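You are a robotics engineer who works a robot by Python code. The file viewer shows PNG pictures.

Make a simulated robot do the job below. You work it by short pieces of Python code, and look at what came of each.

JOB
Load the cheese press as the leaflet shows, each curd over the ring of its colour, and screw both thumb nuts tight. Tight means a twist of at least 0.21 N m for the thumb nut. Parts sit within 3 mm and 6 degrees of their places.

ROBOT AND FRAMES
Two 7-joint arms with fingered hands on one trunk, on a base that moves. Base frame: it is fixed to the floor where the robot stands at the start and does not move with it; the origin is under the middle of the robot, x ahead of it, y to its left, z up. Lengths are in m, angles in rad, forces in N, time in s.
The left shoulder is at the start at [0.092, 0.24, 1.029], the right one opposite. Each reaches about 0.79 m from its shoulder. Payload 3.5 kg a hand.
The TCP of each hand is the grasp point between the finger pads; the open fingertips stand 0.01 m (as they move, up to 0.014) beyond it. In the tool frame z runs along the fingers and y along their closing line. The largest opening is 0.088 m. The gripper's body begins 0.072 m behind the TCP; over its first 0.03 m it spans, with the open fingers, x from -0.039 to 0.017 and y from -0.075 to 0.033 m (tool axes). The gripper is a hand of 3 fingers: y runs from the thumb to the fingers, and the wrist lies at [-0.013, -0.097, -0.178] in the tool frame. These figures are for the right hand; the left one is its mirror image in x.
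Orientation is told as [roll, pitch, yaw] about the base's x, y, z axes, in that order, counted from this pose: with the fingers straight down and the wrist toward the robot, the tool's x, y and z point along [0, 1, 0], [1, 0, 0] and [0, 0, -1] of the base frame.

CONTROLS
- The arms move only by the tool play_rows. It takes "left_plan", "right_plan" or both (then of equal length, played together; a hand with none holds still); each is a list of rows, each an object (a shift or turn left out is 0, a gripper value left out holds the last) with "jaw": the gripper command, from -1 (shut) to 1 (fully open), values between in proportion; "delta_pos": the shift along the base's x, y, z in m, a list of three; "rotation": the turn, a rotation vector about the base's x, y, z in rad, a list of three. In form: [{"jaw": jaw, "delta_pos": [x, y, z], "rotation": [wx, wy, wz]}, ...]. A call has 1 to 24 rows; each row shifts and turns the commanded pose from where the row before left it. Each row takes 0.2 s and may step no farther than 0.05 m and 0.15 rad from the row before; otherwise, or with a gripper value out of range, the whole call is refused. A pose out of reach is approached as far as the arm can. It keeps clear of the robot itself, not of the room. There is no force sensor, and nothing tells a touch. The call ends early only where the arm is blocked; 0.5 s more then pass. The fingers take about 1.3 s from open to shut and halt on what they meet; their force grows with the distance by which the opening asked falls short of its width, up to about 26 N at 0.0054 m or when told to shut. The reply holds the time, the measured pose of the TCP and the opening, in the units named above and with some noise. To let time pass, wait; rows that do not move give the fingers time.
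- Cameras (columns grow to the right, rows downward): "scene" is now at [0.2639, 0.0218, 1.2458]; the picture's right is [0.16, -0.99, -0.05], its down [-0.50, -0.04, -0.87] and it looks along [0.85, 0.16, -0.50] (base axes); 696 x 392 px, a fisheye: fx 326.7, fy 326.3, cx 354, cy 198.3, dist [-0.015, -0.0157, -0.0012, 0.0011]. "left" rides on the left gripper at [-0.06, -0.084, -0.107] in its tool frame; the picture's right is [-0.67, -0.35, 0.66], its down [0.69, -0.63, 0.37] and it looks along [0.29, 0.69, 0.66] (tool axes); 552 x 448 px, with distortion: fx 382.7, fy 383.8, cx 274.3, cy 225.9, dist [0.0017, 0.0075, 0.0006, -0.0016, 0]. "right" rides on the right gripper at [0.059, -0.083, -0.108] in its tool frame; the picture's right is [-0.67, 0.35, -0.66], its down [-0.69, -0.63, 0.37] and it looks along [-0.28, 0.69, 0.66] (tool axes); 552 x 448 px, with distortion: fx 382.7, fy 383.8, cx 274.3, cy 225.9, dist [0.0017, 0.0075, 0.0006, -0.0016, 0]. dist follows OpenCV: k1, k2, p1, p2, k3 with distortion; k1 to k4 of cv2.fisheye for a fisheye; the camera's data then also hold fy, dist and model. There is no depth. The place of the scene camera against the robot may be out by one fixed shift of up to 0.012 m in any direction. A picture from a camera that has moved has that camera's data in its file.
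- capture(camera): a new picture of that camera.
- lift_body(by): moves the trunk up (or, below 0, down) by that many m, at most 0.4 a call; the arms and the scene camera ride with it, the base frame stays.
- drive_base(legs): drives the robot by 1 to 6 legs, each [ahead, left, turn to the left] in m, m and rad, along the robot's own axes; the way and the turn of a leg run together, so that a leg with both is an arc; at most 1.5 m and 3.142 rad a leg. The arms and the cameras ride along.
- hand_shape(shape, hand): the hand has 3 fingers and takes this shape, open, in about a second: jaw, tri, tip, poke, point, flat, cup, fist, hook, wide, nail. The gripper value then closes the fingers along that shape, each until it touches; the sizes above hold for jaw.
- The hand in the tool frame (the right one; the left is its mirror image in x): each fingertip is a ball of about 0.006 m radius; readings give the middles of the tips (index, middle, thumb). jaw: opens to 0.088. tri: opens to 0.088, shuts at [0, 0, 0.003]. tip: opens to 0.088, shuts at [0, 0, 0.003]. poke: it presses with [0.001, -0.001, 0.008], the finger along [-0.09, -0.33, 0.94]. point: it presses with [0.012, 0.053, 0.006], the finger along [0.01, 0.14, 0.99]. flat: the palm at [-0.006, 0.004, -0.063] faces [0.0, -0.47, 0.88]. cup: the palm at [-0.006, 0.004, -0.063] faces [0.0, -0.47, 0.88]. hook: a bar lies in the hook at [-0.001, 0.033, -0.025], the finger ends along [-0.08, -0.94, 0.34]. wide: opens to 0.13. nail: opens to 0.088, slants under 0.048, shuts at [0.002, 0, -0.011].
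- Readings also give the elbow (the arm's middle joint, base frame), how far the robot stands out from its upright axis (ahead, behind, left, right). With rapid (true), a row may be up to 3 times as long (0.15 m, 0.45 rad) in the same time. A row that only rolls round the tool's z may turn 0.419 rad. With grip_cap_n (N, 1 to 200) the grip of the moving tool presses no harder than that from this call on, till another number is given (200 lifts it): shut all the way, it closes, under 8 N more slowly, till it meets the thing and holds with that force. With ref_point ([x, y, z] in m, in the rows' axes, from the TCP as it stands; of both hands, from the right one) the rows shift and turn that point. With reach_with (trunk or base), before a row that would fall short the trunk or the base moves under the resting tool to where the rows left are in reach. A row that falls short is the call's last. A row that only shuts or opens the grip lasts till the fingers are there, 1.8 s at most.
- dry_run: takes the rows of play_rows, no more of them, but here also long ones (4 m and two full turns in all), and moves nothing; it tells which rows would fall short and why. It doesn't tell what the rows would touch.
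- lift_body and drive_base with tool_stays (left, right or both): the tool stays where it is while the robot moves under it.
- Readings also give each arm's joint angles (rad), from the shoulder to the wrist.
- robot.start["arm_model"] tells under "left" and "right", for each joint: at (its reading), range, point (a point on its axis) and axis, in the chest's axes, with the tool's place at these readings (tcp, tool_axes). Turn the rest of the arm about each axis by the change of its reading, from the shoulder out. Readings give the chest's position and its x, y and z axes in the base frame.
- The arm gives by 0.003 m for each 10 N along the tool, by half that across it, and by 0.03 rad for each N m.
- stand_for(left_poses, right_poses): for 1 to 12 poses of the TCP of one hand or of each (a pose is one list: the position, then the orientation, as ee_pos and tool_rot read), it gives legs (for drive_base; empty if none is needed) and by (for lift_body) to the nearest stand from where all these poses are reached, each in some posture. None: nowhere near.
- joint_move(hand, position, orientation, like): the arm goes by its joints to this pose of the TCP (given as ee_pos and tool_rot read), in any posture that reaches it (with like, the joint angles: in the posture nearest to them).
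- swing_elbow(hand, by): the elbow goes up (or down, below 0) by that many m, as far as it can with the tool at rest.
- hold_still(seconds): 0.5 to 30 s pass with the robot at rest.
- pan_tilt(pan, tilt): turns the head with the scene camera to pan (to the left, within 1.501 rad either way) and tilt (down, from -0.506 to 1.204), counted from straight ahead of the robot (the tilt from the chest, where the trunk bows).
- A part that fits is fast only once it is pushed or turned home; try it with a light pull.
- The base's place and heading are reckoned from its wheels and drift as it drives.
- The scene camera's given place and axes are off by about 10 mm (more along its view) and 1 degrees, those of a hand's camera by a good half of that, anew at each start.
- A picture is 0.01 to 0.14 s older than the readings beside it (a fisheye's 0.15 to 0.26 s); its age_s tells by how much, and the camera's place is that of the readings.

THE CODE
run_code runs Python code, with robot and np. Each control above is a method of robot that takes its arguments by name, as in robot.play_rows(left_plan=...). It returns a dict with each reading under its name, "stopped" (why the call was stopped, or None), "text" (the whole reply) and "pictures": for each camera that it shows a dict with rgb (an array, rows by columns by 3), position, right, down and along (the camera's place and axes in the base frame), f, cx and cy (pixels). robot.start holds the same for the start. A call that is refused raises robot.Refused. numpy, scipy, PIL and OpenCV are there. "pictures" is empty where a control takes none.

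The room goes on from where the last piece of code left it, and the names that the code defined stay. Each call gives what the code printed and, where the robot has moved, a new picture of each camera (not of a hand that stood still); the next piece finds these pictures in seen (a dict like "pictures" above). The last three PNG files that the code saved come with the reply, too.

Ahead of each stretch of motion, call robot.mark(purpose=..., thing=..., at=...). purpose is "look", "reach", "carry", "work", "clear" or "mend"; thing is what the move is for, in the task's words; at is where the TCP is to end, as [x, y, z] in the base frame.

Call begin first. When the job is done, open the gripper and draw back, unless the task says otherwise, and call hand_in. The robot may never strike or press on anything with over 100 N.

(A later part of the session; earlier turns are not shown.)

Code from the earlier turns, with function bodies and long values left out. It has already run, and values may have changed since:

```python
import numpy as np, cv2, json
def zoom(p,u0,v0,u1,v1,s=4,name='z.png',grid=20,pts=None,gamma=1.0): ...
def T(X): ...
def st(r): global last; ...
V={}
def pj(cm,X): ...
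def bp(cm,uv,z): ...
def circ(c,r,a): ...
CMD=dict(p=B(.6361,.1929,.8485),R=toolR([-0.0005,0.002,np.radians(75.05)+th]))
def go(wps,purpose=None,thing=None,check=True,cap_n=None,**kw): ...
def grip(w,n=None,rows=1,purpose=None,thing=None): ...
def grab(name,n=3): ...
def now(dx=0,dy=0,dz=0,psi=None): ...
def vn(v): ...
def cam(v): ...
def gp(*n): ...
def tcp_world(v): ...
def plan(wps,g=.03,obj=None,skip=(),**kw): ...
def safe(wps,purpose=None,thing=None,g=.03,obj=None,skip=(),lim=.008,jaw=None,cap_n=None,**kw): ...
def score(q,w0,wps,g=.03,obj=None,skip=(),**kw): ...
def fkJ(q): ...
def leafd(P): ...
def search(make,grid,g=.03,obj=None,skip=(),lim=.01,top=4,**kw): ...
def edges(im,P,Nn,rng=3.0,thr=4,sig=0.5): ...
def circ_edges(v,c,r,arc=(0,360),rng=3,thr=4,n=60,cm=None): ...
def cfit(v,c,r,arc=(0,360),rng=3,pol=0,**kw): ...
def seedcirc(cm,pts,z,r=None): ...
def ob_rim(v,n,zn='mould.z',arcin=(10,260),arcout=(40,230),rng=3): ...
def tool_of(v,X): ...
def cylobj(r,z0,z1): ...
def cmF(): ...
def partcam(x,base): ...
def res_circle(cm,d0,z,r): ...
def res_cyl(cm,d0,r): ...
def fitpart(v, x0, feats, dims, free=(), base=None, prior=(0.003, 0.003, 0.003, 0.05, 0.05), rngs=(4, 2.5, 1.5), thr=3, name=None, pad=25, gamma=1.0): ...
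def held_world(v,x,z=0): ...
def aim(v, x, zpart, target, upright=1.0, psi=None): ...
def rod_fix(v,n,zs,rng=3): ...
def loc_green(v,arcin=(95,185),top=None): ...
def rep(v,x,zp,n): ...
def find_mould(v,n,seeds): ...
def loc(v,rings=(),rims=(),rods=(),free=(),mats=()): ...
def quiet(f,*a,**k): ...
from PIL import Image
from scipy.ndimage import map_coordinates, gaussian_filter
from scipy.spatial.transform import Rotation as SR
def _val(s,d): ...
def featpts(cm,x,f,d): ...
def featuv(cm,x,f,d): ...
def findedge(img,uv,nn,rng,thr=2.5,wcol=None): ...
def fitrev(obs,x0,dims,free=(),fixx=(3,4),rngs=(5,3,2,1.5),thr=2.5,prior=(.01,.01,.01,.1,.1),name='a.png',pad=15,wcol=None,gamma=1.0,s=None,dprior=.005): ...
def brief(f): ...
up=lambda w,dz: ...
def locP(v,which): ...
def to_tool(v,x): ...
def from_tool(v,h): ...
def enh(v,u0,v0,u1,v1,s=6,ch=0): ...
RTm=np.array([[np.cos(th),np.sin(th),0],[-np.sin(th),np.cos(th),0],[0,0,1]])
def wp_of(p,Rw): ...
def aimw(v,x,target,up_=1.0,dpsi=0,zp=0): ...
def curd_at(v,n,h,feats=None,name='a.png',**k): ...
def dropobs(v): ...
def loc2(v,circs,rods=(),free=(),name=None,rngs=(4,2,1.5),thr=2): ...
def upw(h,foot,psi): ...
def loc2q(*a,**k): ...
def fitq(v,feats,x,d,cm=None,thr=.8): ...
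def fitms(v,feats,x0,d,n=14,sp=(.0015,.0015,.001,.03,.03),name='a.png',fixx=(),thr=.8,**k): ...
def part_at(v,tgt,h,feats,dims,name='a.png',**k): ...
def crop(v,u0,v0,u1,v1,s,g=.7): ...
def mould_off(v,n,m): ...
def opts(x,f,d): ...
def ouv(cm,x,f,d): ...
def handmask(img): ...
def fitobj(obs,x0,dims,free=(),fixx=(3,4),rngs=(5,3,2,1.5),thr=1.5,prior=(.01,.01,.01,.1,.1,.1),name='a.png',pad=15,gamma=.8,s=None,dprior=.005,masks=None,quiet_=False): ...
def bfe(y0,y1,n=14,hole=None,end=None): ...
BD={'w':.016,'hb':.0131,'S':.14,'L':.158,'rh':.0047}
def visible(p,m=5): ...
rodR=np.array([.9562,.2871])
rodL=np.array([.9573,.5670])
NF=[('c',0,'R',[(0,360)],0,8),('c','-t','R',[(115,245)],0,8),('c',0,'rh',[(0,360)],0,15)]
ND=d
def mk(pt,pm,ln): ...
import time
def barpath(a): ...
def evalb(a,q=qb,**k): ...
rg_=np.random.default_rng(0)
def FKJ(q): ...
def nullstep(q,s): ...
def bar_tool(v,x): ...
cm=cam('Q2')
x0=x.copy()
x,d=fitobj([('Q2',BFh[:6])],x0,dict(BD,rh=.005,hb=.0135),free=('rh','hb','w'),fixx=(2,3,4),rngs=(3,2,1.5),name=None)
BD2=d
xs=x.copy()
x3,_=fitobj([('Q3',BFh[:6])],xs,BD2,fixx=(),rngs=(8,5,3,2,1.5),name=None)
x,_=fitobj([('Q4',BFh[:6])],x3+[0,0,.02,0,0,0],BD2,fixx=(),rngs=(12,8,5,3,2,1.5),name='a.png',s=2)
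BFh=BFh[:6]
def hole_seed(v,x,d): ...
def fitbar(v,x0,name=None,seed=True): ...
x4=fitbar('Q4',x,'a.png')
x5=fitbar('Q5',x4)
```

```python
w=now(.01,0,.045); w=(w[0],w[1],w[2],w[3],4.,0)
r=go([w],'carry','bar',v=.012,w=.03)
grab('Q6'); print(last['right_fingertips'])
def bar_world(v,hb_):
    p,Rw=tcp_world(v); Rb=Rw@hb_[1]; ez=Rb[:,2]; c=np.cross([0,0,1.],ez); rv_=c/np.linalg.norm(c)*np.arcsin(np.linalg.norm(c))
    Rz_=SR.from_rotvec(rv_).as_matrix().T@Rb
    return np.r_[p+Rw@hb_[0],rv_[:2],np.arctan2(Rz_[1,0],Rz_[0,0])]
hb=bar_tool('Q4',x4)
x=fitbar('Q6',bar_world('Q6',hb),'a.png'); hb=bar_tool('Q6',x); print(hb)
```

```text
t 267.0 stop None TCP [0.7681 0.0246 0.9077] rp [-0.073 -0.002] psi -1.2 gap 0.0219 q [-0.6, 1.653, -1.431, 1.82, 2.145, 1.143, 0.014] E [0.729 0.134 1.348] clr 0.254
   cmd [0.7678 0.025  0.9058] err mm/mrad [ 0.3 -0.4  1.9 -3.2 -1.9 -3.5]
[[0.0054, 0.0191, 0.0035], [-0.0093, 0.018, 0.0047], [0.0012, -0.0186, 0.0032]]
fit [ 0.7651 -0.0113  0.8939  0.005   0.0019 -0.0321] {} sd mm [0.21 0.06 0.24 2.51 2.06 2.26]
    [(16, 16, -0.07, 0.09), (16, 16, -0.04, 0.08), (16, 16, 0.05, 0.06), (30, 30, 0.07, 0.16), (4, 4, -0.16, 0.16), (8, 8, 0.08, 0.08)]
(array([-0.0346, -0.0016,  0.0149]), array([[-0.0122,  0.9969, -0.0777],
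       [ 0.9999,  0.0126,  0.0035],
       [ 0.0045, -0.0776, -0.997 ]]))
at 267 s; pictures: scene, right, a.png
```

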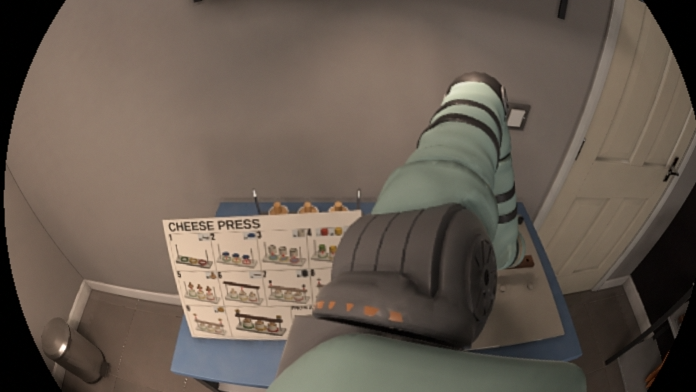

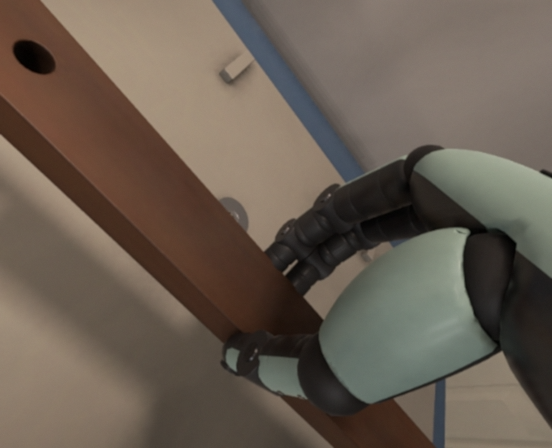

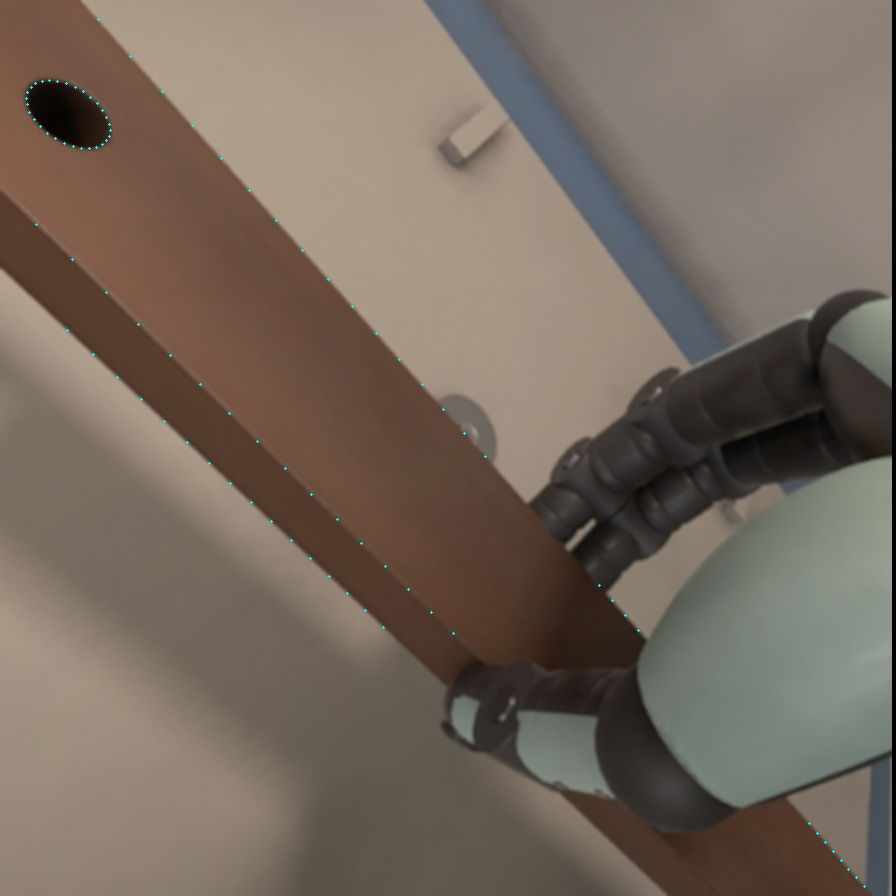

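```python
bobj=[(*(hb[0]+hb[1]@np.array([s_*.011,y_,.006])),.0075) for y_ in np.linspace(-.152,.152,16) for s_ in (-1,1)]
def barwp(hb_,centre,yaw,tilt=0.,roll=0.):
    """waypoint that puts the bar's bottom centre at centre, with yaw, left end up by tilt"""
    Rb=SR.from_rotvec([tilt,roll,0]).as_matrix()@SR.from_rotvec([0,0,yaw]).as_matrix(); Rw=Rb@hb_[1].T
    return wp_of(np.array(centre)-Rw@hb_[0],Rw)
YAW=-np.arctan2(*(rodL-rodR)); BC=(rodL+rodR)/2
wend=barwp(hb,(*BC,1.0),YAW); print(YAW,BC,wend)
qb=np.array(last['right_joint angles']); wb0=now()
def barpath(a):
    x1,z1,p1,l1,t1,x2,z2,p2,l2,t2=a
    return [(.87,.07,.99,p1*.6,4.5,t1*.4),(x1,.2,z1,p1,l1,t1),(x2,.34,z2,p2,l2,t2),up(wend,.012),wend]
def evalb(a,q=None):
    dq,mg,cl,o=score(qb if q is None else q,wb0,barpath(a),g=.028,obj=bobj,skip=('fG','fY','fR','n1','n2','rodL','rodR'),v=.03)
    c=dq+max(0,.3-mg)*3+sum(max(0,.025-v[0])*40 for n,v in cl.items() if n!='table')+max(0,.08-o[:,10].min())*20
    return c,dq,mg,cl,o
lo=np.array([.92,1.04,0,3,2,.93,1.04,0,3,0]);hi=np.array([.975,1.09,22,6,15,.975,1.09,18,6,13])
t0=time.time(); res=[]
while time.time()-t0<25:
    a=lo+(hi-lo)*rg_.random(10); res.append((evalb(a)[0],a))
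res.sort(key=lambda r:r[0]); print(len(res),np.round([r[0] for r in res[:20]],2))
QS=[nullstep(qb,s) for s in (-.3,-.15,.15,.3)]; rob=[]
for c,a in res[:25]:
    cs=[evalb(a,q)[0] for q in QS]; rob.append((np.mean(np.minimum(cs,2))+c*.25,np.round(cs,2),c,a))
rob.sort(key=lambda r:r[0])
for r_ in rob[:4]: print(round(r_[0],2),r_[1],round(r_[2],2),np.round(r_[3],3))
_=plan(barpath(rob[0][3]),g=.028,obj=bobj,v=.03); print(np.round(_[1][:,:7],2))
```

```text
-0.00392995475882295 [0.9567 0.427 ] (0.9579550322663327, 0.46270306120800675, 1.0121456645433409, 0.4942228255344749, 4.455299948909768, -0.19976091806925161)
230 [0.26 0.28 0.28 0.29 0.35 0.35 0.35 0.35 0.36 0.37 0.41 0.41 0.42 0.43 0.46 0.47 0.5  0.5  0.52 0.54]
0.39 [0.39 0.29 0.29 0.31] 0.28 [ 0.945  1.05  20.467  3.553 13.288  0.939  1.048  8.78   4.981  5.889]
0.46 [0.31 0.34 0.38 0.43] 0.36 [ 0.968  1.066 13.603  5.899 10.504  0.951  1.045 13.68   5.719  5.319]
0.48 [0.43 0.34 0.38 0.44] 0.35 [ 0.953  1.054 18.193  3.223 13.97   0.934  1.086  1.287  5.199  1.923]
0.56 [0.5  0.4  0.44 0.48] 0.41 [ 0.95   1.043 14.74   5.767 12.846  0.962  1.086 13.01   5.094  0.045]
plan n 21 end q [ 0.15  1.59 -0.63  1.54  1.21 -1.26  1.97] E [0.76 0.23 1.32] maxdq 0.28 mg 0.35 err 0.000 {'wall': (0.031, 10, 19), 'rodR': (0.021, 20, 21), 'rodL': (0.021, 20, 46)}
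[[-0.59  1.69 -1.43  1.82  2.13  1.1   0.04]
 [-0.59  1.77 -1.43  1.82  2.09  1.03  0.11]
 [-0.58  1.84 -1.43  1.81  2.04  0.95  0.19]
 [-0.57  1.9  -1.43  1.78  1.97  0.87  0.29]
 [-0.56  1.96 -1.42  1.75  1.88  0.8   0.4 ]
 [-0.53  2.01 -1.4   1.73  1.81  0.71  0.52]
 [-0.5   2.06 -1.37  1.72  1.75  0.61  0.62]
 [-0.48  2.11 -1.33  1.71  1.65  0.52  0.76]
 [-0.46  2.14 -1.28  1.68  1.49  0.43  0.97]
 [-0.48  2.17 -1.19  1.63  1.25  0.37  1.24]
 [-0.57  2.19 -1.06  1.6   1.03  0.35  1.5 ]
 [-0.54  2.22 -1.    1.64  1.09  0.22  1.55]
 [-0.45  2.22 -0.97  1.69  1.19  0.05  1.56]
 [-0.27  2.18 -0.99  1.73  1.22 -0.16  1.63]
 [-0.2   2.15 -0.94  1.76  1.21 -0.34  1.75]
 [-0.17  2.09 -0.85  1.76  1.24 -0.52  1.82]
 [-0.13  2.01 -0.76  1.73  1.27 -0.71  1.86]
 [-0.07  1.89 -0.68  1.69  1.28 -0.9   1.9 ]
 [ 0.02  1.77 -0.64  1.63  1.27 -1.08  1.93]
 [ 0.13  1.64 -0.63  1.57  1.24 -1.24  1.97]
 [ 0.15  1.59 -0.63  1.54  1.21 -1.26  1.97]]
at 267 s; pictures: none, as the robot has not moved
```

```python
r=safe(barpath(rob[0][3]),'carry','bar',g=.028,obj=bobj,v=.03)
grab('Q7'); print(last['right_fingertips'])
x=fitbar('Q7',bar_world('Q7',hb),'a.png'); hb=bar_tool('Q7',x); print(hb)
```

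```text
plan n 21 end q [ 0.15  1.59 -0.63  1.54  1.21 -1.26  1.97] E [0.76 0.23 1.32] maxdq 0.28 mg 0.35 err 0.000 {'wall': (0.031, 10, 19), 'rodR': (0.021, 20, 21), 'rodL': (0.021, 20, 46)}
t 272.4 stop None TCP [0.9592 0.4648 1.0136] rp [-0.076 -0.003] psi 0.6 gap 0.0211 q [0.169, 1.627, -0.672, 1.555, 1.23, -1.23, 1.972] E [0.76  0.233 1.332] clr 0.143
   cmd [0.958  0.4627 1.0121] err mm/mrad [1.3 2.1 1.5 1.8 0.5 1.4]
[[0.0048, 0.018, 0.0029], [-0.0091, 0.018, 0.0036], [0.0015, -0.0198, 0.0035]]
fit [ 0.9563  0.4286  0.9969  0.0924 -0.0057 -0.0184] {} sd mm [0.21 0.05 0.22 2.28 1.96 2.19]
    [(15, 16, -0.04, 0.04), (14, 16, -0.06, 0.06), (16, 16, 0.03, 0.03), (30, 30, -0.08, 0.22), (4, 4, 0.01, 0.03), (7, 8, 0.04, 0.04)]
(array([-0.0332, -0.0023,  0.0184]), array([[-0.0287,  0.9853, -0.1682],
       [ 0.9996,  0.0285, -0.0036],
       [ 0.0012, -0.1682, -0.9858]]))
at 272 s; pictures: scene, right, a.png
```

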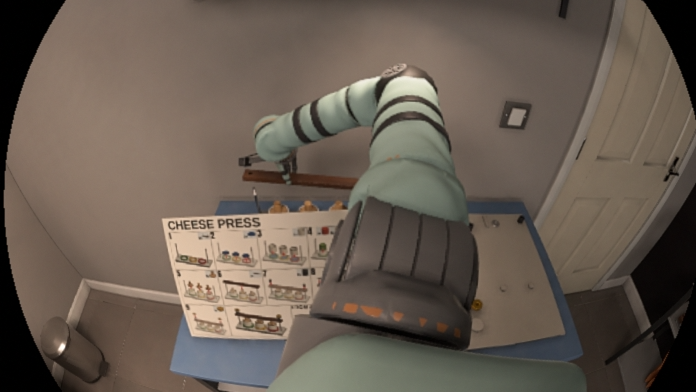

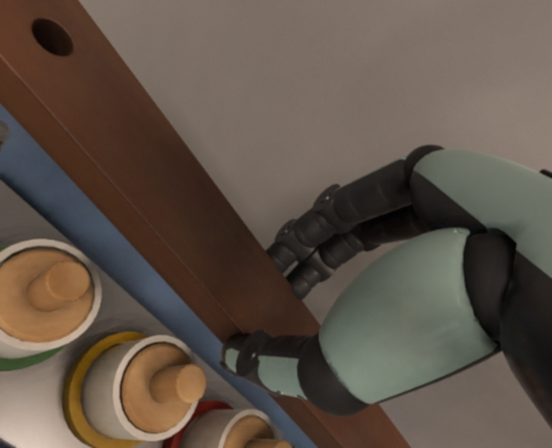

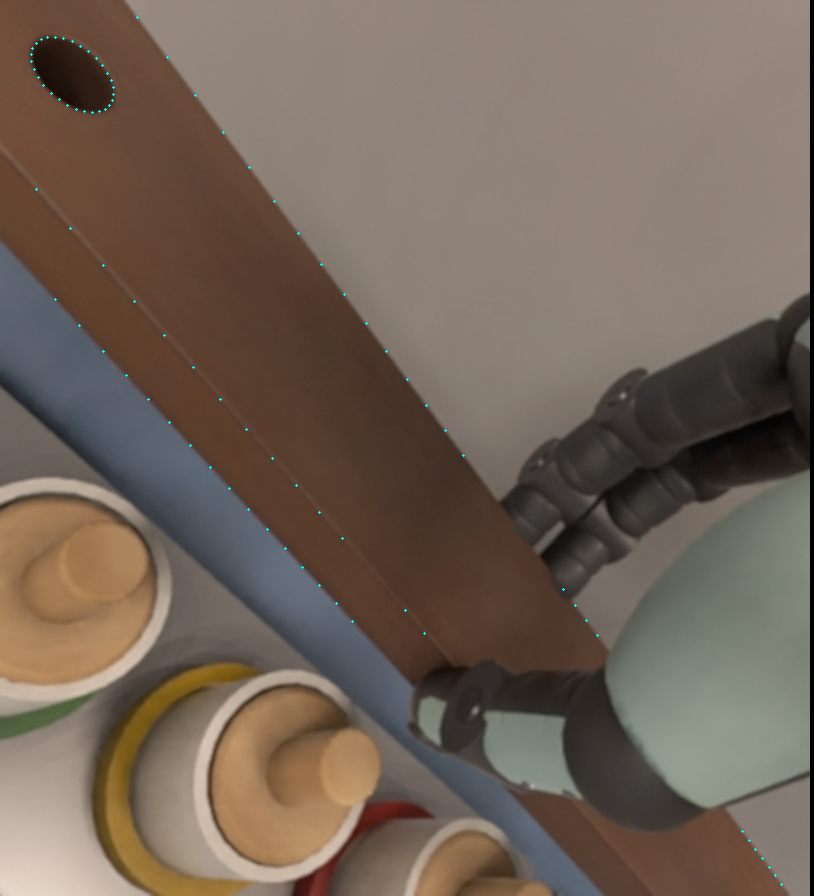

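```python
loc2q('P7',circs=[('red','ro',[(100,255)]),('yel','ro',[(100,250)]),('green','ro',[(130,250)]),('mY','mi',[(70,290)]),('mY','mo',[(100,260)])],free=('mY.x','mY.y'))
print(gp('mY.x','mY.y'))
loc2q('O5',circs=[('yel','ro',[(100,255)]),('green','ro',[(100,250)]),('mG','mi',[(60,300)]),('mG','mo',[(100,260)]),('mY','mi',[(110,200)])],rods=[('rodL',[(.90,.945)])],free=('mG.x','mG.y'))
print(gp('mG.x','mG.y'))
LB=dict(circs=[('yel','ro',[(85,230)]),('mY','mi',[(50,310)]),('mY','mo',[(50,310)]),('mG','mi',[(-150,110)]),('mG','mo',[(-110,90)])])
loc2q('Q7',**LB,name='b.png')
print(tcp_world('Q7')[0]-T(CMD['p']))
def barrep(v,x):
    for n,s_,r_ in (('L',1,rodL),('R',-1,rodR)):
        c=opts(x,('l',(0,s_*.14,0),(0,1,0),2),BD2)[0][0]; print(v,n,'hole-rod mm',np.round((c[:2]-r_)*1e3,2),'bottom above rod top mm %.1f'%((c[2]-.9762)*1e3),end=' | ')
    print('tilt %.4f roll %.4f yaw-YAW %.4f'%(x[3],x[4],x[5]-YAW))
x=fitbar('Q7',bar_world('Q7',hb),seed=False); hb=bar_tool('Q7',x); barrep('Q7',x)
```

```text
P7 [('redro', 33, 38, -0.08), ('yelro', 37, 37, 0.11), ('greenro', 18, 30, -0.02), ('mYmi', 55, 55, 0.12), ('mYmo', 38, 40, -0.07)]
[0.9563 0.4257]
O5 [('yelro', 37, 38, 0.02), ('greenro', 36, 37, 0.07), ('mGmi', 60, 60, 0.21), ('mGmo', 39, 40, -0.08), ('mYmi', 22, 22, -0.03)]
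[0.9561 0.5101]
Q7 [('yelro', 33, 36, -0.68), ('mYmi', 65, 65, 0.23), ('mYmo', 64, 65, 0.16), ('mGmi', 60, 65, 0.05), ('mGmo', 48, 50, 0.04)]
[ 0.0003 -0.0005  0.0006]
Q7 L hole-rod mm [1.48 0.06] bottom above rod top mm 34.1 | Q7 R hole-rod mm [-2.16  1.28] bottom above rod top mm 7.3 | tilt 0.0954 roll -0.0059 yaw-YAW -0.0133
at 272 s; pictures: b.png
```

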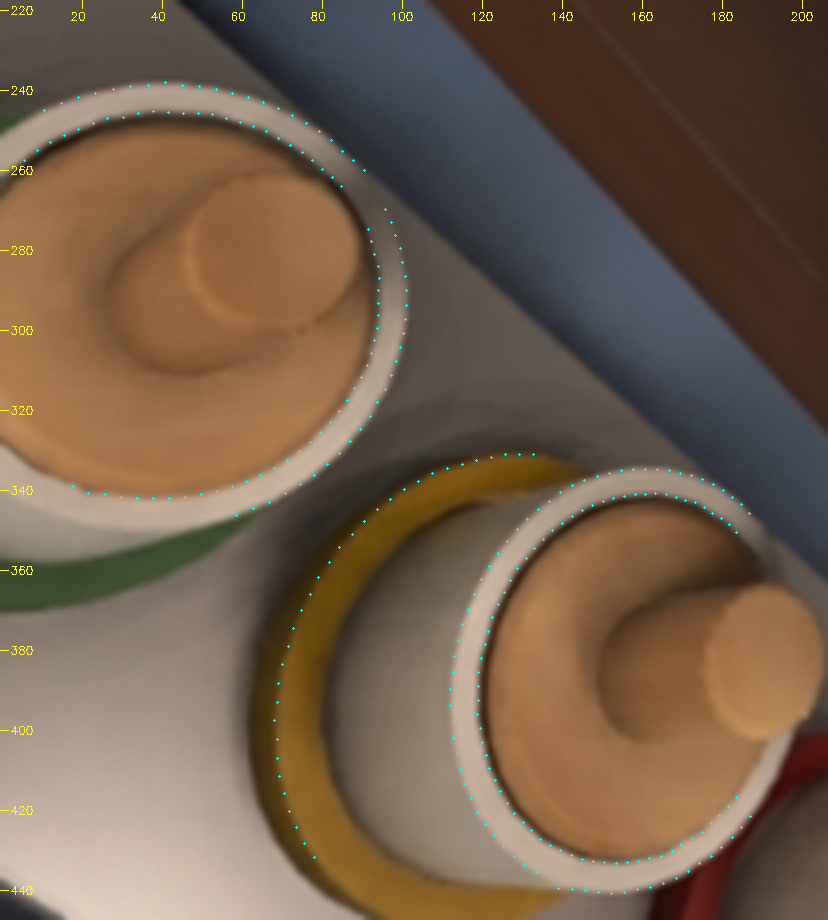

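```python
def Rbar(x): return SR.from_rotvec([x[3],x[4],0]).as_matrix()@SR.from_rotvec([0,0,x[5]]).as_matrix()
def aimbar(v,x,centre,yaw,tilt,roll=None):
    roll=x[4] if roll is None else roll
    Rc=Rbar([0,0,0,tilt,roll,yaw])@Rbar(x).T; pt,_=tcp_world(v); pc=T(CMD['p'])
    pnew=np.array(centre)+Rc@(pt-x[:3])
    return wp_of(pc+(pnew-pt),Rc@RTm@CMD['R'])
w=aimbar('Q7',x,(*BC,.9762+.0075),YAW,-.010,0); print(w)
_=plan([w,up(w,-.06)],g=.028,obj=bobj,skip=('rodL','rodR','fG','fY','fR'))
r=go([w],'carry','bar',v=.004,w=.016)
grab('Q8'); print(last['right_fingertips'])
loc2q('Q8',**LB,name='b.png')
x=fitbar('Q8',bar_world('Q8',hb),'a.png'); hb=bar_tool('Q8',x); print(hb); barrep('Q8',x)
```

```text
(0.9578999686791371, 0.4635346246820101, 0.9952111868238314, 1.2548827094840738, 10.49374830563143, 0.19809039615413343)
plan n 4 end q [ 0.25  1.38 -0.74  1.35  1.1  -1.29  1.91] E [0.76 0.25 1.26] maxdq 0.09 mg 0.98 err 0.000 {'mG': (0.028, 3, 45), 'mY': (0.036, 3, 37), 'mR': (0.044, 3, 29)}
t 274.5 stop None TCP [0.9583 0.4642 0.9941] rp [-0.182  0.001] psi 1.0 gap 0.0211 q [0.244, 1.531, -0.705, 1.485, 1.23, -1.37, 1.927] E [0.762 0.244 1.307] clr 0.130
   cmd [0.9579 0.4635 0.9952] err mm/mrad [ 0.4  0.7 -1.1  1.2 -2.4 -3.9]
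[[0.0048, 0.018, 0.0029], [-0.0091, 0.018, 0.0036], [0.0015, -0.0198, 0.0035]]
Q8 [('yelro', 34, 36, -0.71), ('mYmi', 65, 65, 0.24), ('mYmo', 63, 65, 0.24), ('mGmi', 59, 65, 0.11), ('mGmo', 50, 50, 0.03)]
fit [ 0.9557  0.4263  0.9826 -0.009  -0.0043 -0.0116] {} sd mm [0.21 0.04 0.22 2.22 1.91 2.1 ]
    [(15, 16, -0.06, 0.06), (16, 16, -0.08, 0.09), (16, 16, 0.04, 0.05), (30, 30, -0.08, 0.21), (3, 4, -0.06, 0.06), (7, 8, 0.06, 0.06)]
(array([-0.0332, -0.0024,  0.0184]), array([[-0.0306,  0.985 , -0.1697],
       [ 0.9995,  0.0301, -0.0053],
       [-0.0002, -0.1698, -0.9855]]))
Q8 L hole-rod mm [ 0.03 -0.74] bottom above rod top mm 5.1 | Q8 R hole-rod mm [-2.12 -0.81] bottom above rod top mm 7.6 | tilt -0.0090 roll -0.0043 yaw-YAW -0.0077
at 275 s; pictures: scene, right, b.png, a.png
```

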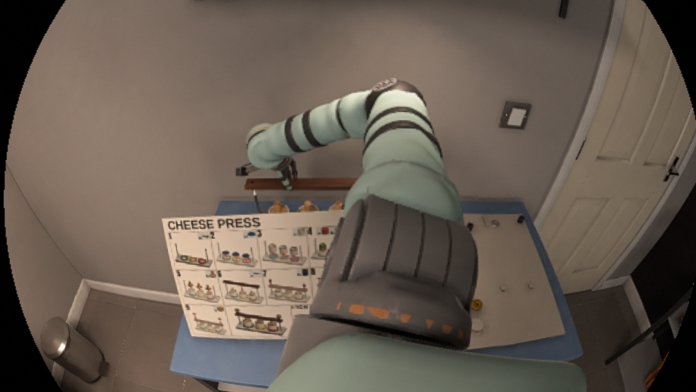

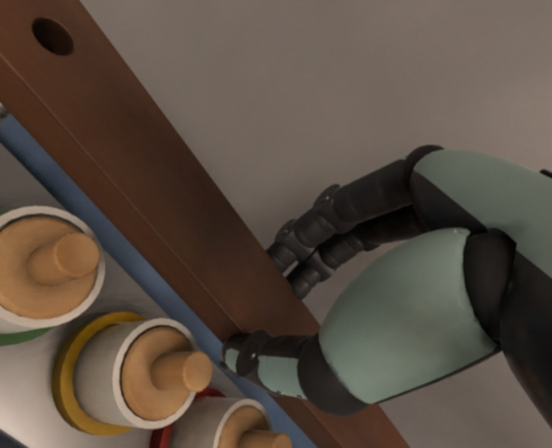

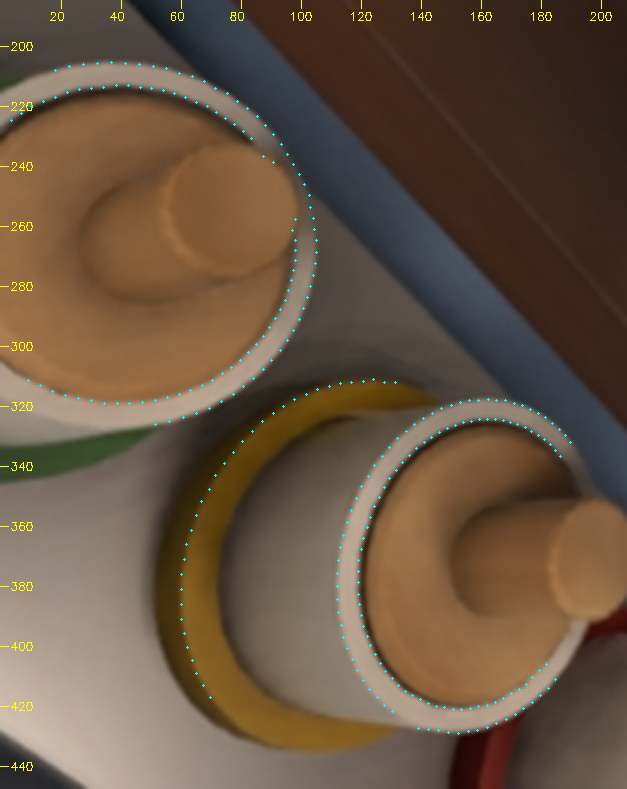

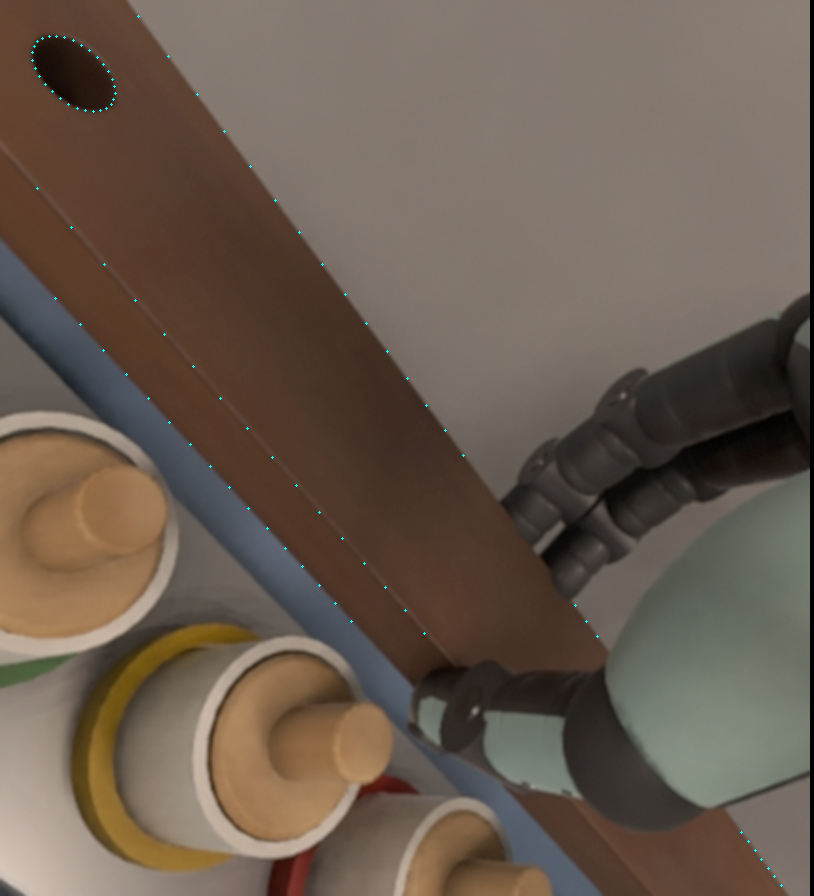

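```python
def line_world(v,p0,p1,z,rng=4,n=30):
    """edge between two pixels, back-projected onto height z; returns points"""
    img=gaussian_filter(V[v]['rgb'].astype(float),(.5,.5,0)); p0=np.array(p0,float);p1=np.array(p1,float)
    uv=p0+(p1-p0)*np.linspace(0,1,n)[:,None]; t=(p1-p0)/np.linalg.norm(p1-p0); nn=np.tile([-t[1],t[0]],(n,1))
    e,ok=findedge(img,uv,nn,rng,1.5); P_=np.array([np.ravel(bp(cam(v),u,z)) for u in e[ok]])
    for k in range(3):
        c=np.polyfit(P_[:,1]-.427,P_[:,0],1); rr=P_[:,0]-np.polyval(c,P_[:,1]-.427); keep=abs(rr)<max(2.5*rr.std(),1e-4); P_=P_[keep]
    print(v,'X at Y=.427: %.4f  yaw %.4f  n %d  Y range %.2f..%.2f rms %.2f mm'%(c[1],-c[0],len(P_),P_[:,1].min(),P_[:,1].max(),rr.std()*1e3))
zb=.8382
zoom(V['Q8'],0,80,200,340,s=4,name='a.png',grid=10,gamma=.7,pts=np.vstack([pj(cam('Q8'),circ([*rodL,z_],.0038,np.linspace(0,6.28,16))) for z_ in (.955,.965,.976)]))
line_world('Q8',(2,144),(62,205),zb); line_world('Q8',(104,248),(176,320),zb);line_world('Q8',(2,144),(176,320),zb,n=60)
line_world('Q7',(2,179),(178,337),zb,n=60)
zoom(V['O5'],20,40,300,448,s=2,name='b.png',grid=20,gamma=.7)
zoom(V['K4'],0,0,220,200,s=4,name='c.png',grid=20,gamma=.7)
```

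```text
Q8 X at Y=.427: 1.0103  yaw -0.0022  n 28  Y range 0.52..0.57 rms 0.05 mm
Q8 X at Y=.427: 1.0101  yaw -0.0023  n 27  Y range 0.41..0.48 rms 0.09 mm
Q8 X at Y=.427: 1.0100  yaw -0.0046  n 46  Y range 0.41..0.57 rms 0.38 mm
Q7 X at Y=.427: 1.0100  yaw -0.0046  n 51  Y range 0.42..0.57 rms 0.11 mm
at 275 s; pictures: a.png, b.png, c.png
```

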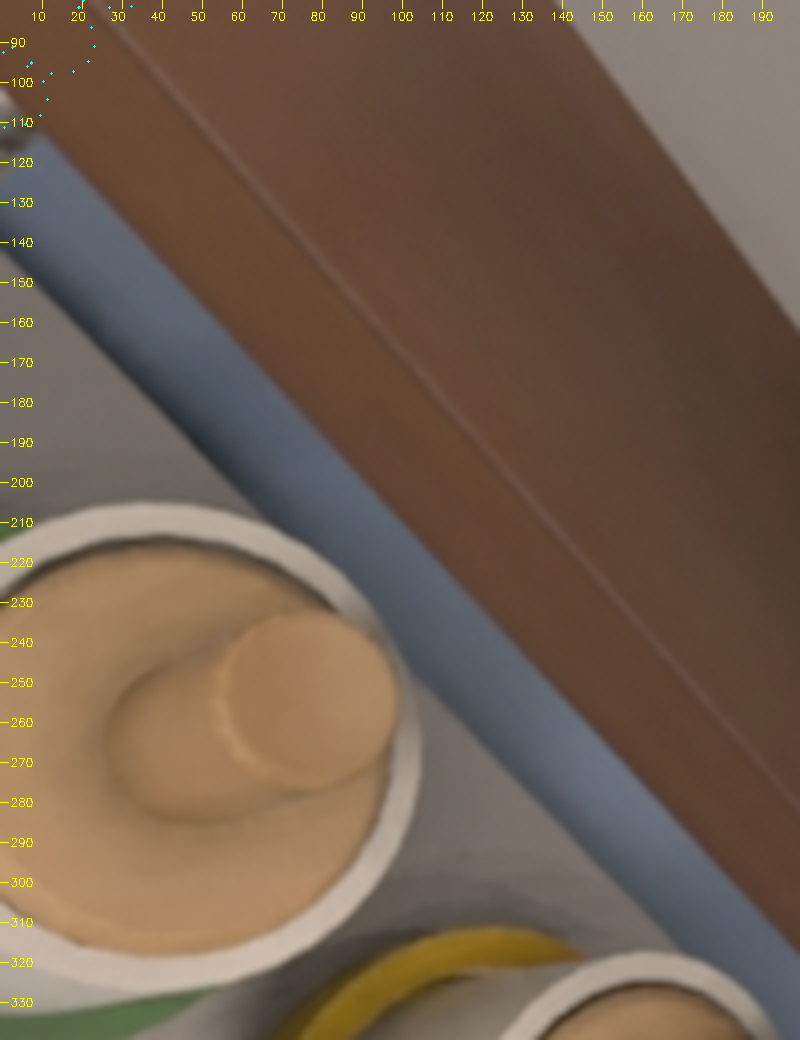

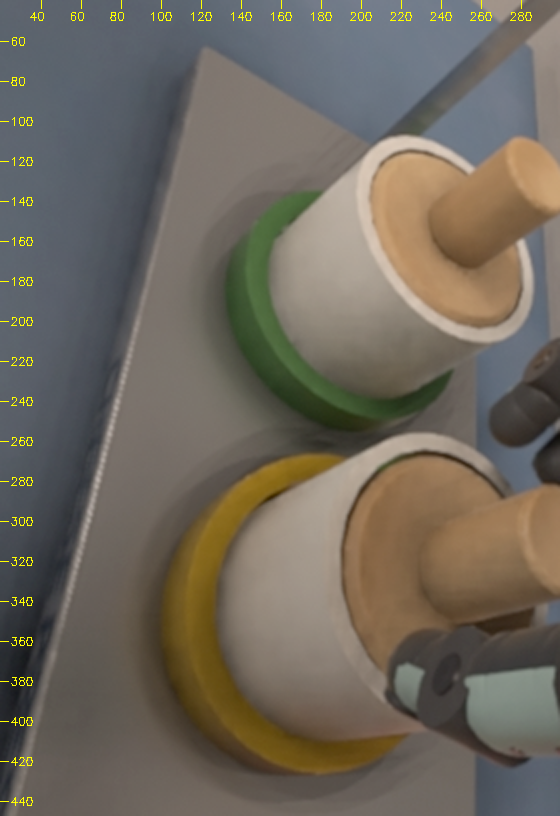

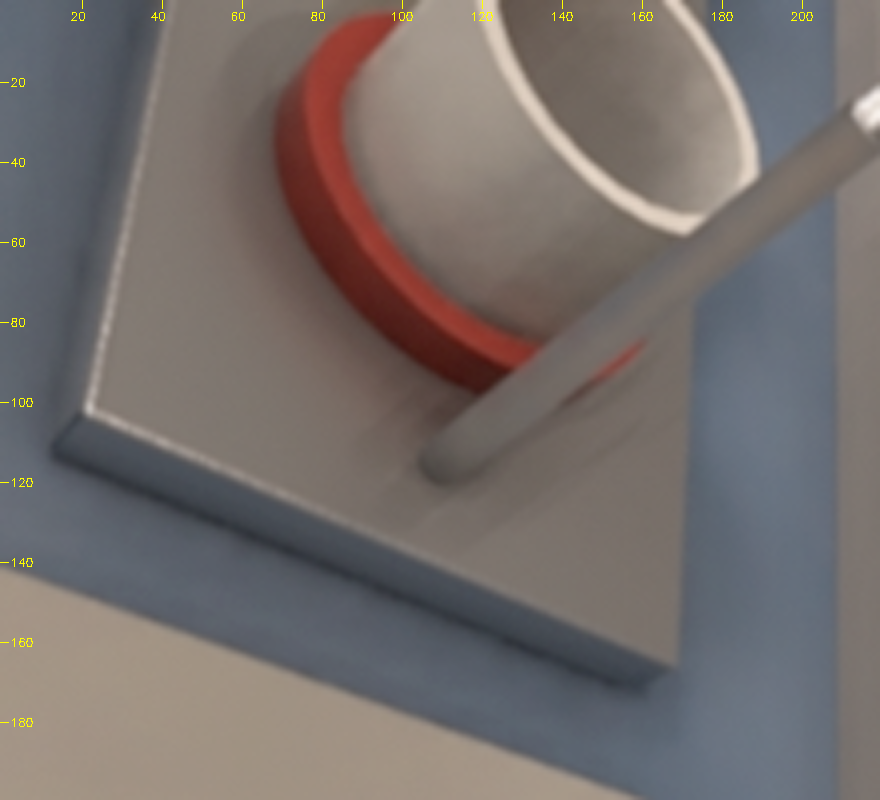

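```python
w=aimbar('Q8',x,(*BC,.9762+.0035),YAW-.0008,-.010); print(w)
r=go([w],'carry','bar',v=.002,w=.005,blend=0,ease=False)
grab('Q9')
loc2q('Q9',**LB)
x=fitbar('Q9',bar_world('Q9',hb),None); hb=bar_tool('Q9',x); print(hb); barrep('Q9',x)
line_world('Q9',*[np.ravel(pj(cam('Q9'),np.array([1.0103+.003*(y_-.427),y_,zb]))) for y_ in (.567,.525)],zb)
```

```text
(0.9586977425472599, 0.4643307172165436, 0.9923134218391632, 1.6492707907229003, 10.55332205153184, 0.2033489757977584)
t 275.3 stop None TCP [0.9582 0.4642 0.9942] rp [-0.181  0.004] psi 1.5 gap 0.0213 q [0.243, 1.527, -0.705, 1.482, 1.222, -1.36, 1.918] E [0.761 0.245 1.31 ] clr 0.131
   cmd [0.9587 0.4643 0.9923] err mm/mrad [-0.5 -0.2  1.9  3.2  0.5 -2.8]
Q9 [('yelro', 33, 36, -0.77), ('mYmi', 65, 65, 0.25), ('mYmo', 64, 65, 0.18), ('mGmi', 57, 65, 0.11), ('mGmo', 50, 50, 0.01)] poor: [('Q9', 'yelro', 1.5)]
(array([-0.0339, -0.0012,  0.0184]), array([[ 0.0091,  0.9853, -0.1706],
       [ 1.    , -0.0085,  0.0043],
       [ 0.0027, -0.1706, -0.9853]]))
Q9 L hole-rod mm [-4.87 -1.2 ] bottom above rod top mm 3.0 | Q9 R hole-rod mm [ 6.27 -1.11] bottom above rod top mm 5.2 | tilt -0.0081 roll 0.0074 yaw-YAW 0.0398
Q9 X at Y=.427: 1.0103  yaw -0.0018  n 30  Y range 0.52..0.57 rms 0.04 mm
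at 275 s; pictures: scene
```

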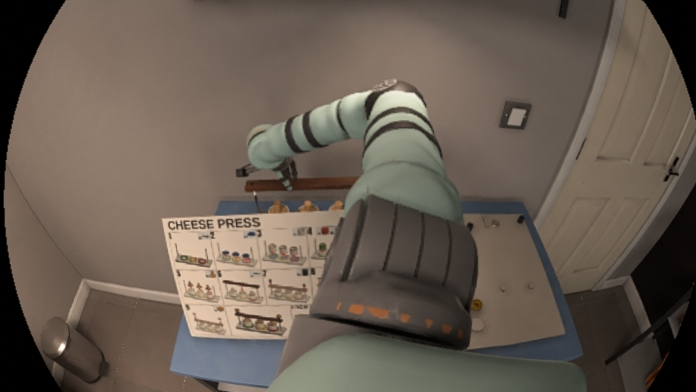

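```python
print(V['Q8']['tips'],V['Q9']['tips'])
x=fitbar('Q9',x,'a.png')
Image.fromarray(np.hstack([crop('Q8',200,220,360,420,4),crop('Q9',200,220,360,420,4)])).save('b.png')
grab('Q10'); x10=fitbar('Q10',x,None); print(bar_tool('Q10',x10))
for v in ['Q3','Q4','Q6','Q7','Q8','Q9']: print(v,V[v]['gap'],np.round(V[v]['tips'],4).tolist())
```

```text
[[ 0.0048  0.018   0.0029]
 [-0.0091  0.018   0.0036]
 [ 0.0015 -0.0198  0.0035]] [[ 0.0048  0.018   0.0029]
 [-0.0091  0.018   0.0036]
 [-0.0005 -0.0202  0.0028]]
fit [ 0.9574  0.4259  0.9803 -0.0081  0.0074  0.0358] {} sd mm [0.19 0.04 0.21 2.12 1.9  1.98]
    [(15, 16, -0.03, 0.03), (16, 16, -0.08, 0.09), (16, 16, 0.02, 0.03), (30, 30, -0.07, 0.17), (3, 4, -0.0, 0.0), (8, 8, 0.02, 0.02)]
(array([-0.0339, -0.0012,  0.0184]), array([[ 0.0091,  0.9853, -0.1705],
       [ 1.    , -0.0084,  0.0044],
       [ 0.0029, -0.1705, -0.9854]]))
Q3 0.025 [[0.005, 0.0184, 0.0037], [-0.0093, 0.018, 0.0047], [0.0006, -0.0199, 0.0023]]
Q4 0.0219 [[0.0054, 0.0191, 0.0035], [-0.0093, 0.018, 0.0047], [0.0012, -0.0186, 0.0032]]
Q6 0.0219 [[0.0054, 0.0191, 0.0035], [-0.0093, 0.018, 0.0047], [0.0012, -0.0186, 0.0032]]
Q7 0.0211 [[0.0048, 0.018, 0.0029], [-0.0091, 0.018, 0.0036], [0.0015, -0.0198, 0.0035]]
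Q8 0.0211 [[0.0048, 0.018, 0.0029], [-0.0091, 0.018, 0.0036], [0.0015, -0.0198, 0.0035]]
Q9 0.0213 [[0.0048, 0.018, 0.0029], [-0.0091, 0.018, 0.0036], [-0.0005, -0.0202, 0.0028]]
at 275 s; pictures: a.png, b.png
```

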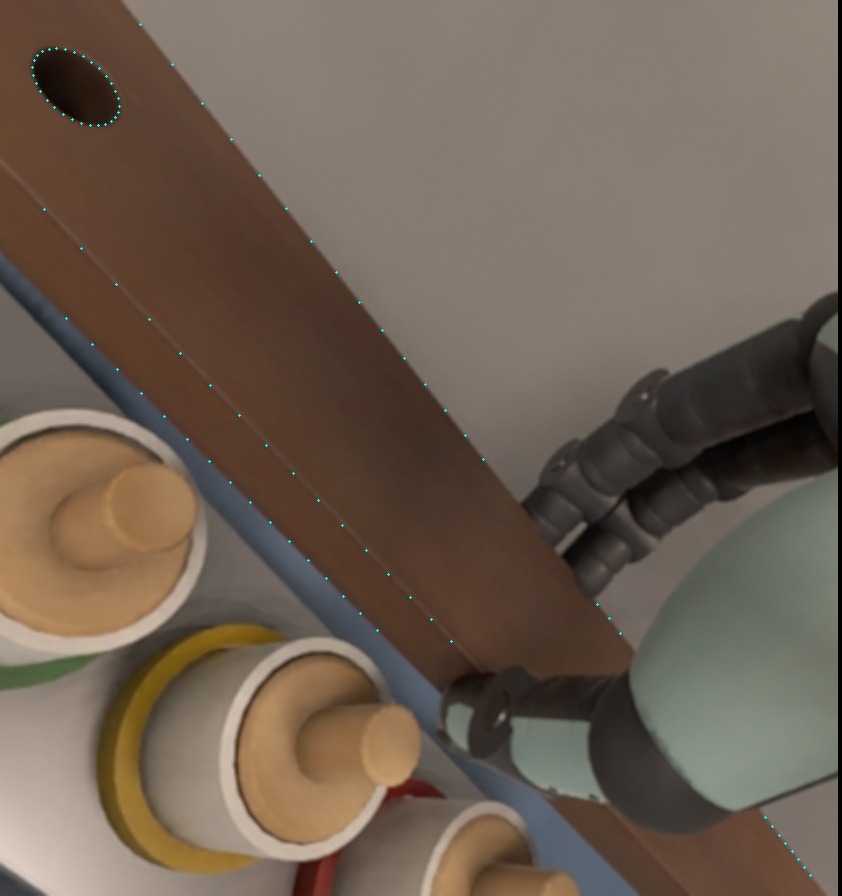

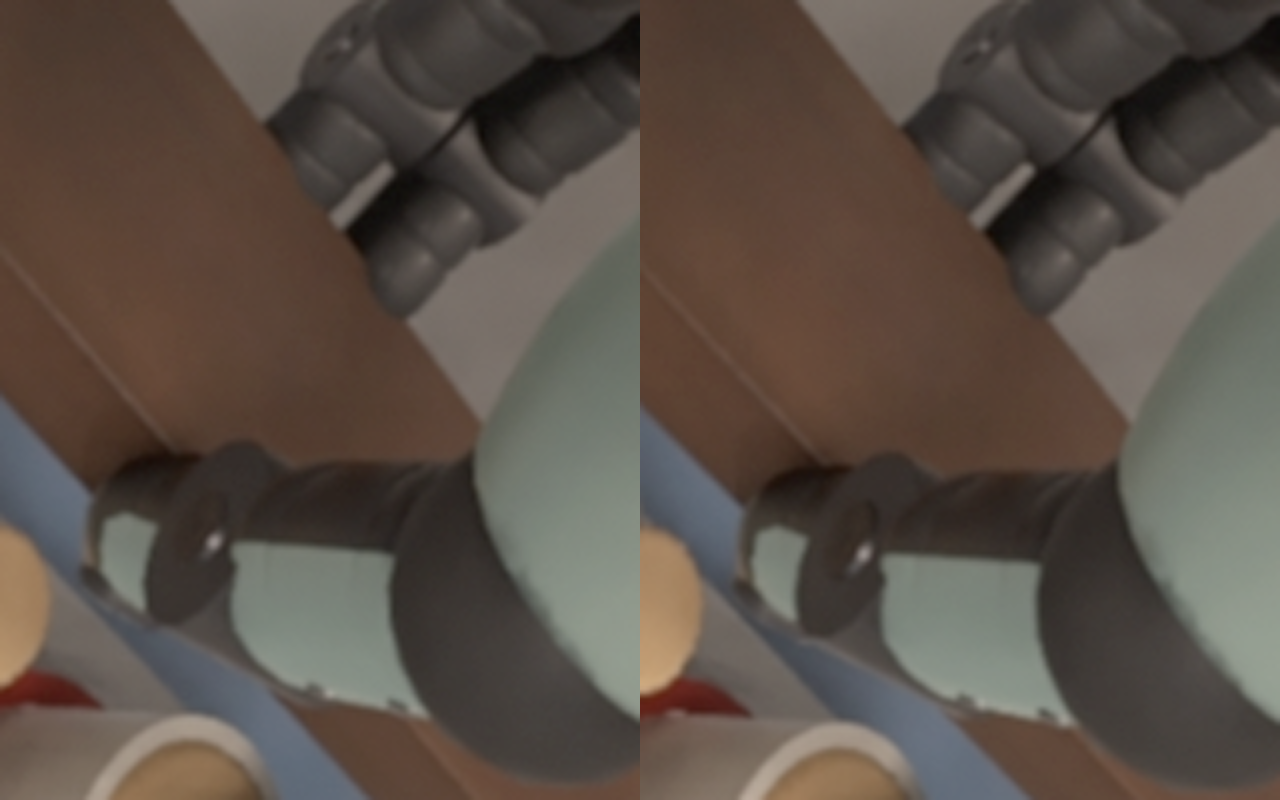

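```python
w=aimbar('Q9',x,(*BC,.9762+.0038),YAW-.0008,-.011); print(w)
r=go([w],'carry','bar',v=.002,w=.012,blend=0)
def barview(v,name=None):
    global hb
    grab(v); loc2q(v,**LB)
    x=fitbar(v,bar_world(v,hb),name); hb=bar_tool(v,x); print(np.round(hb[0],4),np.round(hb[1][:,1],4),np.round(V[v]['tips'],4).tolist()); barrep(v,x); return x
x=barview('Q11')
```

```text
(0.9594818973201408, 0.46548082104905913, 0.9918992401518262, -0.6745382898187564, 10.734568972946512, 0.18265517355960292)
t 276.8 stop None TCP [0.9599 0.4671 0.9921] rp [-0.187  0.004] psi -0.9 gap 0.0214 q [0.269, 1.501, -0.709, 1.452, 1.241, -1.41, 1.944] E [0.763 0.25  1.299] clr 0.131
   cmd [0.9595 0.4655 0.9919] err mm/mrad [ 0.4  1.6  0.2  0.4  0.8 -3.2]
Q11 [('yelro', 33, 36, -0.83), ('mYmi', 65, 65, 0.24), ('mYmo', 65, 65, 0.22), ('mGmi', 57, 65, 0.16), ('mGmo', 49, 50, 0.06)] poor: [('Q11', 'yelro', 1.5)]
[-0.0336 -0.0017  0.0184] [ 0.9855  0.0047 -0.1694] [[0.0048, 0.018, 0.0029], [-0.0091, 0.018, 0.0036], [0.0003, -0.0204, 0.0027]]
Q11 L hole-rod mm [2.1  1.17] bottom above rod top mm 1.3 | Q11 R hole-rod mm [-2.27  1.15] bottom above rod top mm 5.3 | tilt -0.0143 roll 0.0023 yaw-YAW -0.0156
at 277 s; pictures: scene
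```

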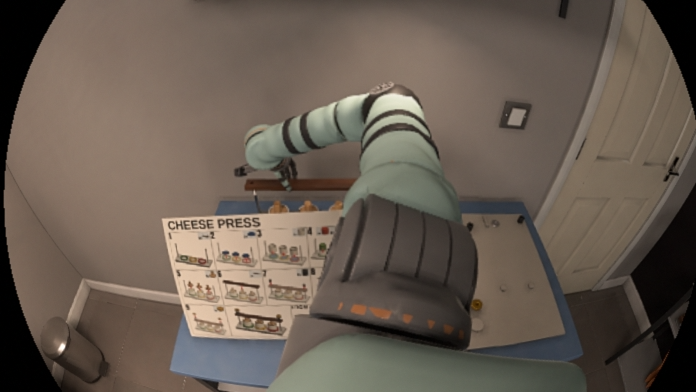

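```python
w=aimbar('Q11',x,(BC[0],BC[1]+.0003,.9762+.0038),YAW-.002,-.019); print(w)
r=go([w],'carry','bar',v=.002,w=.01,blend=0,ease=False)
x=barview('Q12')
```

```text
(0.9590732016554334, 0.4647043782461581, 0.9922612700889367, 0.10430432524041335, 11.002851825273718, 0.19429528681278965)
t 277.5 stop None TCP [0.9607 0.4654 0.9933] rp [-0.191  0.005] psi -0.1 gap 0.0214 q [0.265, 1.508, -0.709, 1.457, 1.239, -1.401, 1.929] E [0.763 0.25  1.301] clr 0.133
   cmd [0.9591 0.4647 0.9923] err mm/mrad [ 1.7  0.7  1.   1.   1.6 -2.8]
Q12 [('yelro', 34, 36, -0.7), ('mYmi', 65, 65, 0.21), ('mYmo', 65, 65, 0.22), ('mGmi', 58, 65, 0.16), ('mGmo', 50, 50, 0.04)]
[-0.0336 -0.0017  0.0184] [ 0.9855  0.0046 -0.1698] [[0.0048, 0.018, 0.0029], [-0.0091, 0.018, 0.0036], [0.0003, -0.0204, 0.0027]]
Q12 L hole-rod mm [0.53 0.39] bottom above rod top mm 1.6 | Q12 R hole-rod mm [0.48 0.34] bottom above rod top mm 6.9 | tilt -0.0190 roll 0.0034 yaw-YAW -0.0002
at 278 s; pictures: scene
```

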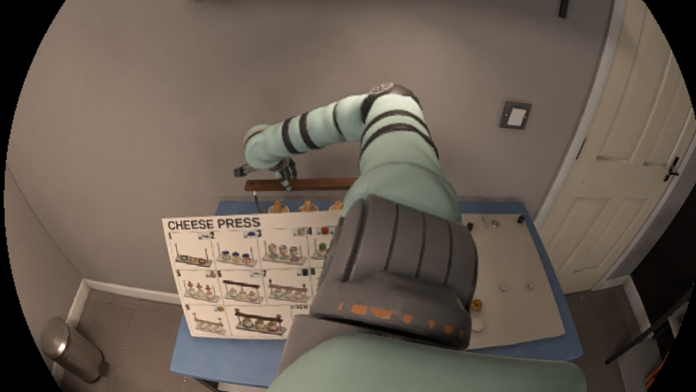

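```python
r=go([now(-.0003,-.0002,-.0058)],'carry','bar',v=.003,blend=0,ease=False)
x=barview('Q13','a.png')
```

```text
t 278.2 stop None TCP [0.9598 0.4638 0.9861] rp [-0.193  0.005] psi -0.1 gap 0.0214 q [0.262, 1.496, -0.712, 1.45, 1.225, -1.396, 1.932] E [0.758 0.25  1.295] clr 0.127
   cmd [0.9588 0.4645 0.9865] err mm/mrad [ 1.  -0.7 -0.4 -1.   1.6 -2.8]
Q13 [('yelro', 33, 36, -0.73), ('mYmi', 65, 65, 0.16), ('mYmo', 65, 65, 0.17), ('mGmi', 56, 65, 0.19), ('mGmo', 47, 50, 0.03)] poor: [('Q13', 'yelro', 1.5)]
fit [ 0.9562  0.4268  0.9747 -0.0266  0.0036 -0.004 ] {} sd mm [0.2  0.04 0.22 2.16 1.89 2.01]
    [(15, 16, -0.05, 0.05), (16, 16, -0.07, 0.07), (16, 16, 0.03, 0.05), (30, 30, -0.07, 0.23), (3, 4, 0.01, 0.02), (8, 8, 0.04, 0.04)]
[-0.0337 -0.0017  0.0182] [ 0.9866  0.0047 -0.1633] [[0.0048, 0.018, 0.0029], [-0.0091, 0.018, 0.0036], [0.0003, -0.0204, 0.0027]]
Q13 L hole-rod mm [-0.57 -0.2 ] bottom above rod top mm -5.2 | Q13 R hole-rod mm [-0.57 -0.2 ] bottom above rod top mm 2.2 | tilt -0.0266 roll 0.0036 yaw-YAW -0.0000
at 278 s; pictures: scene, right, a.png
```

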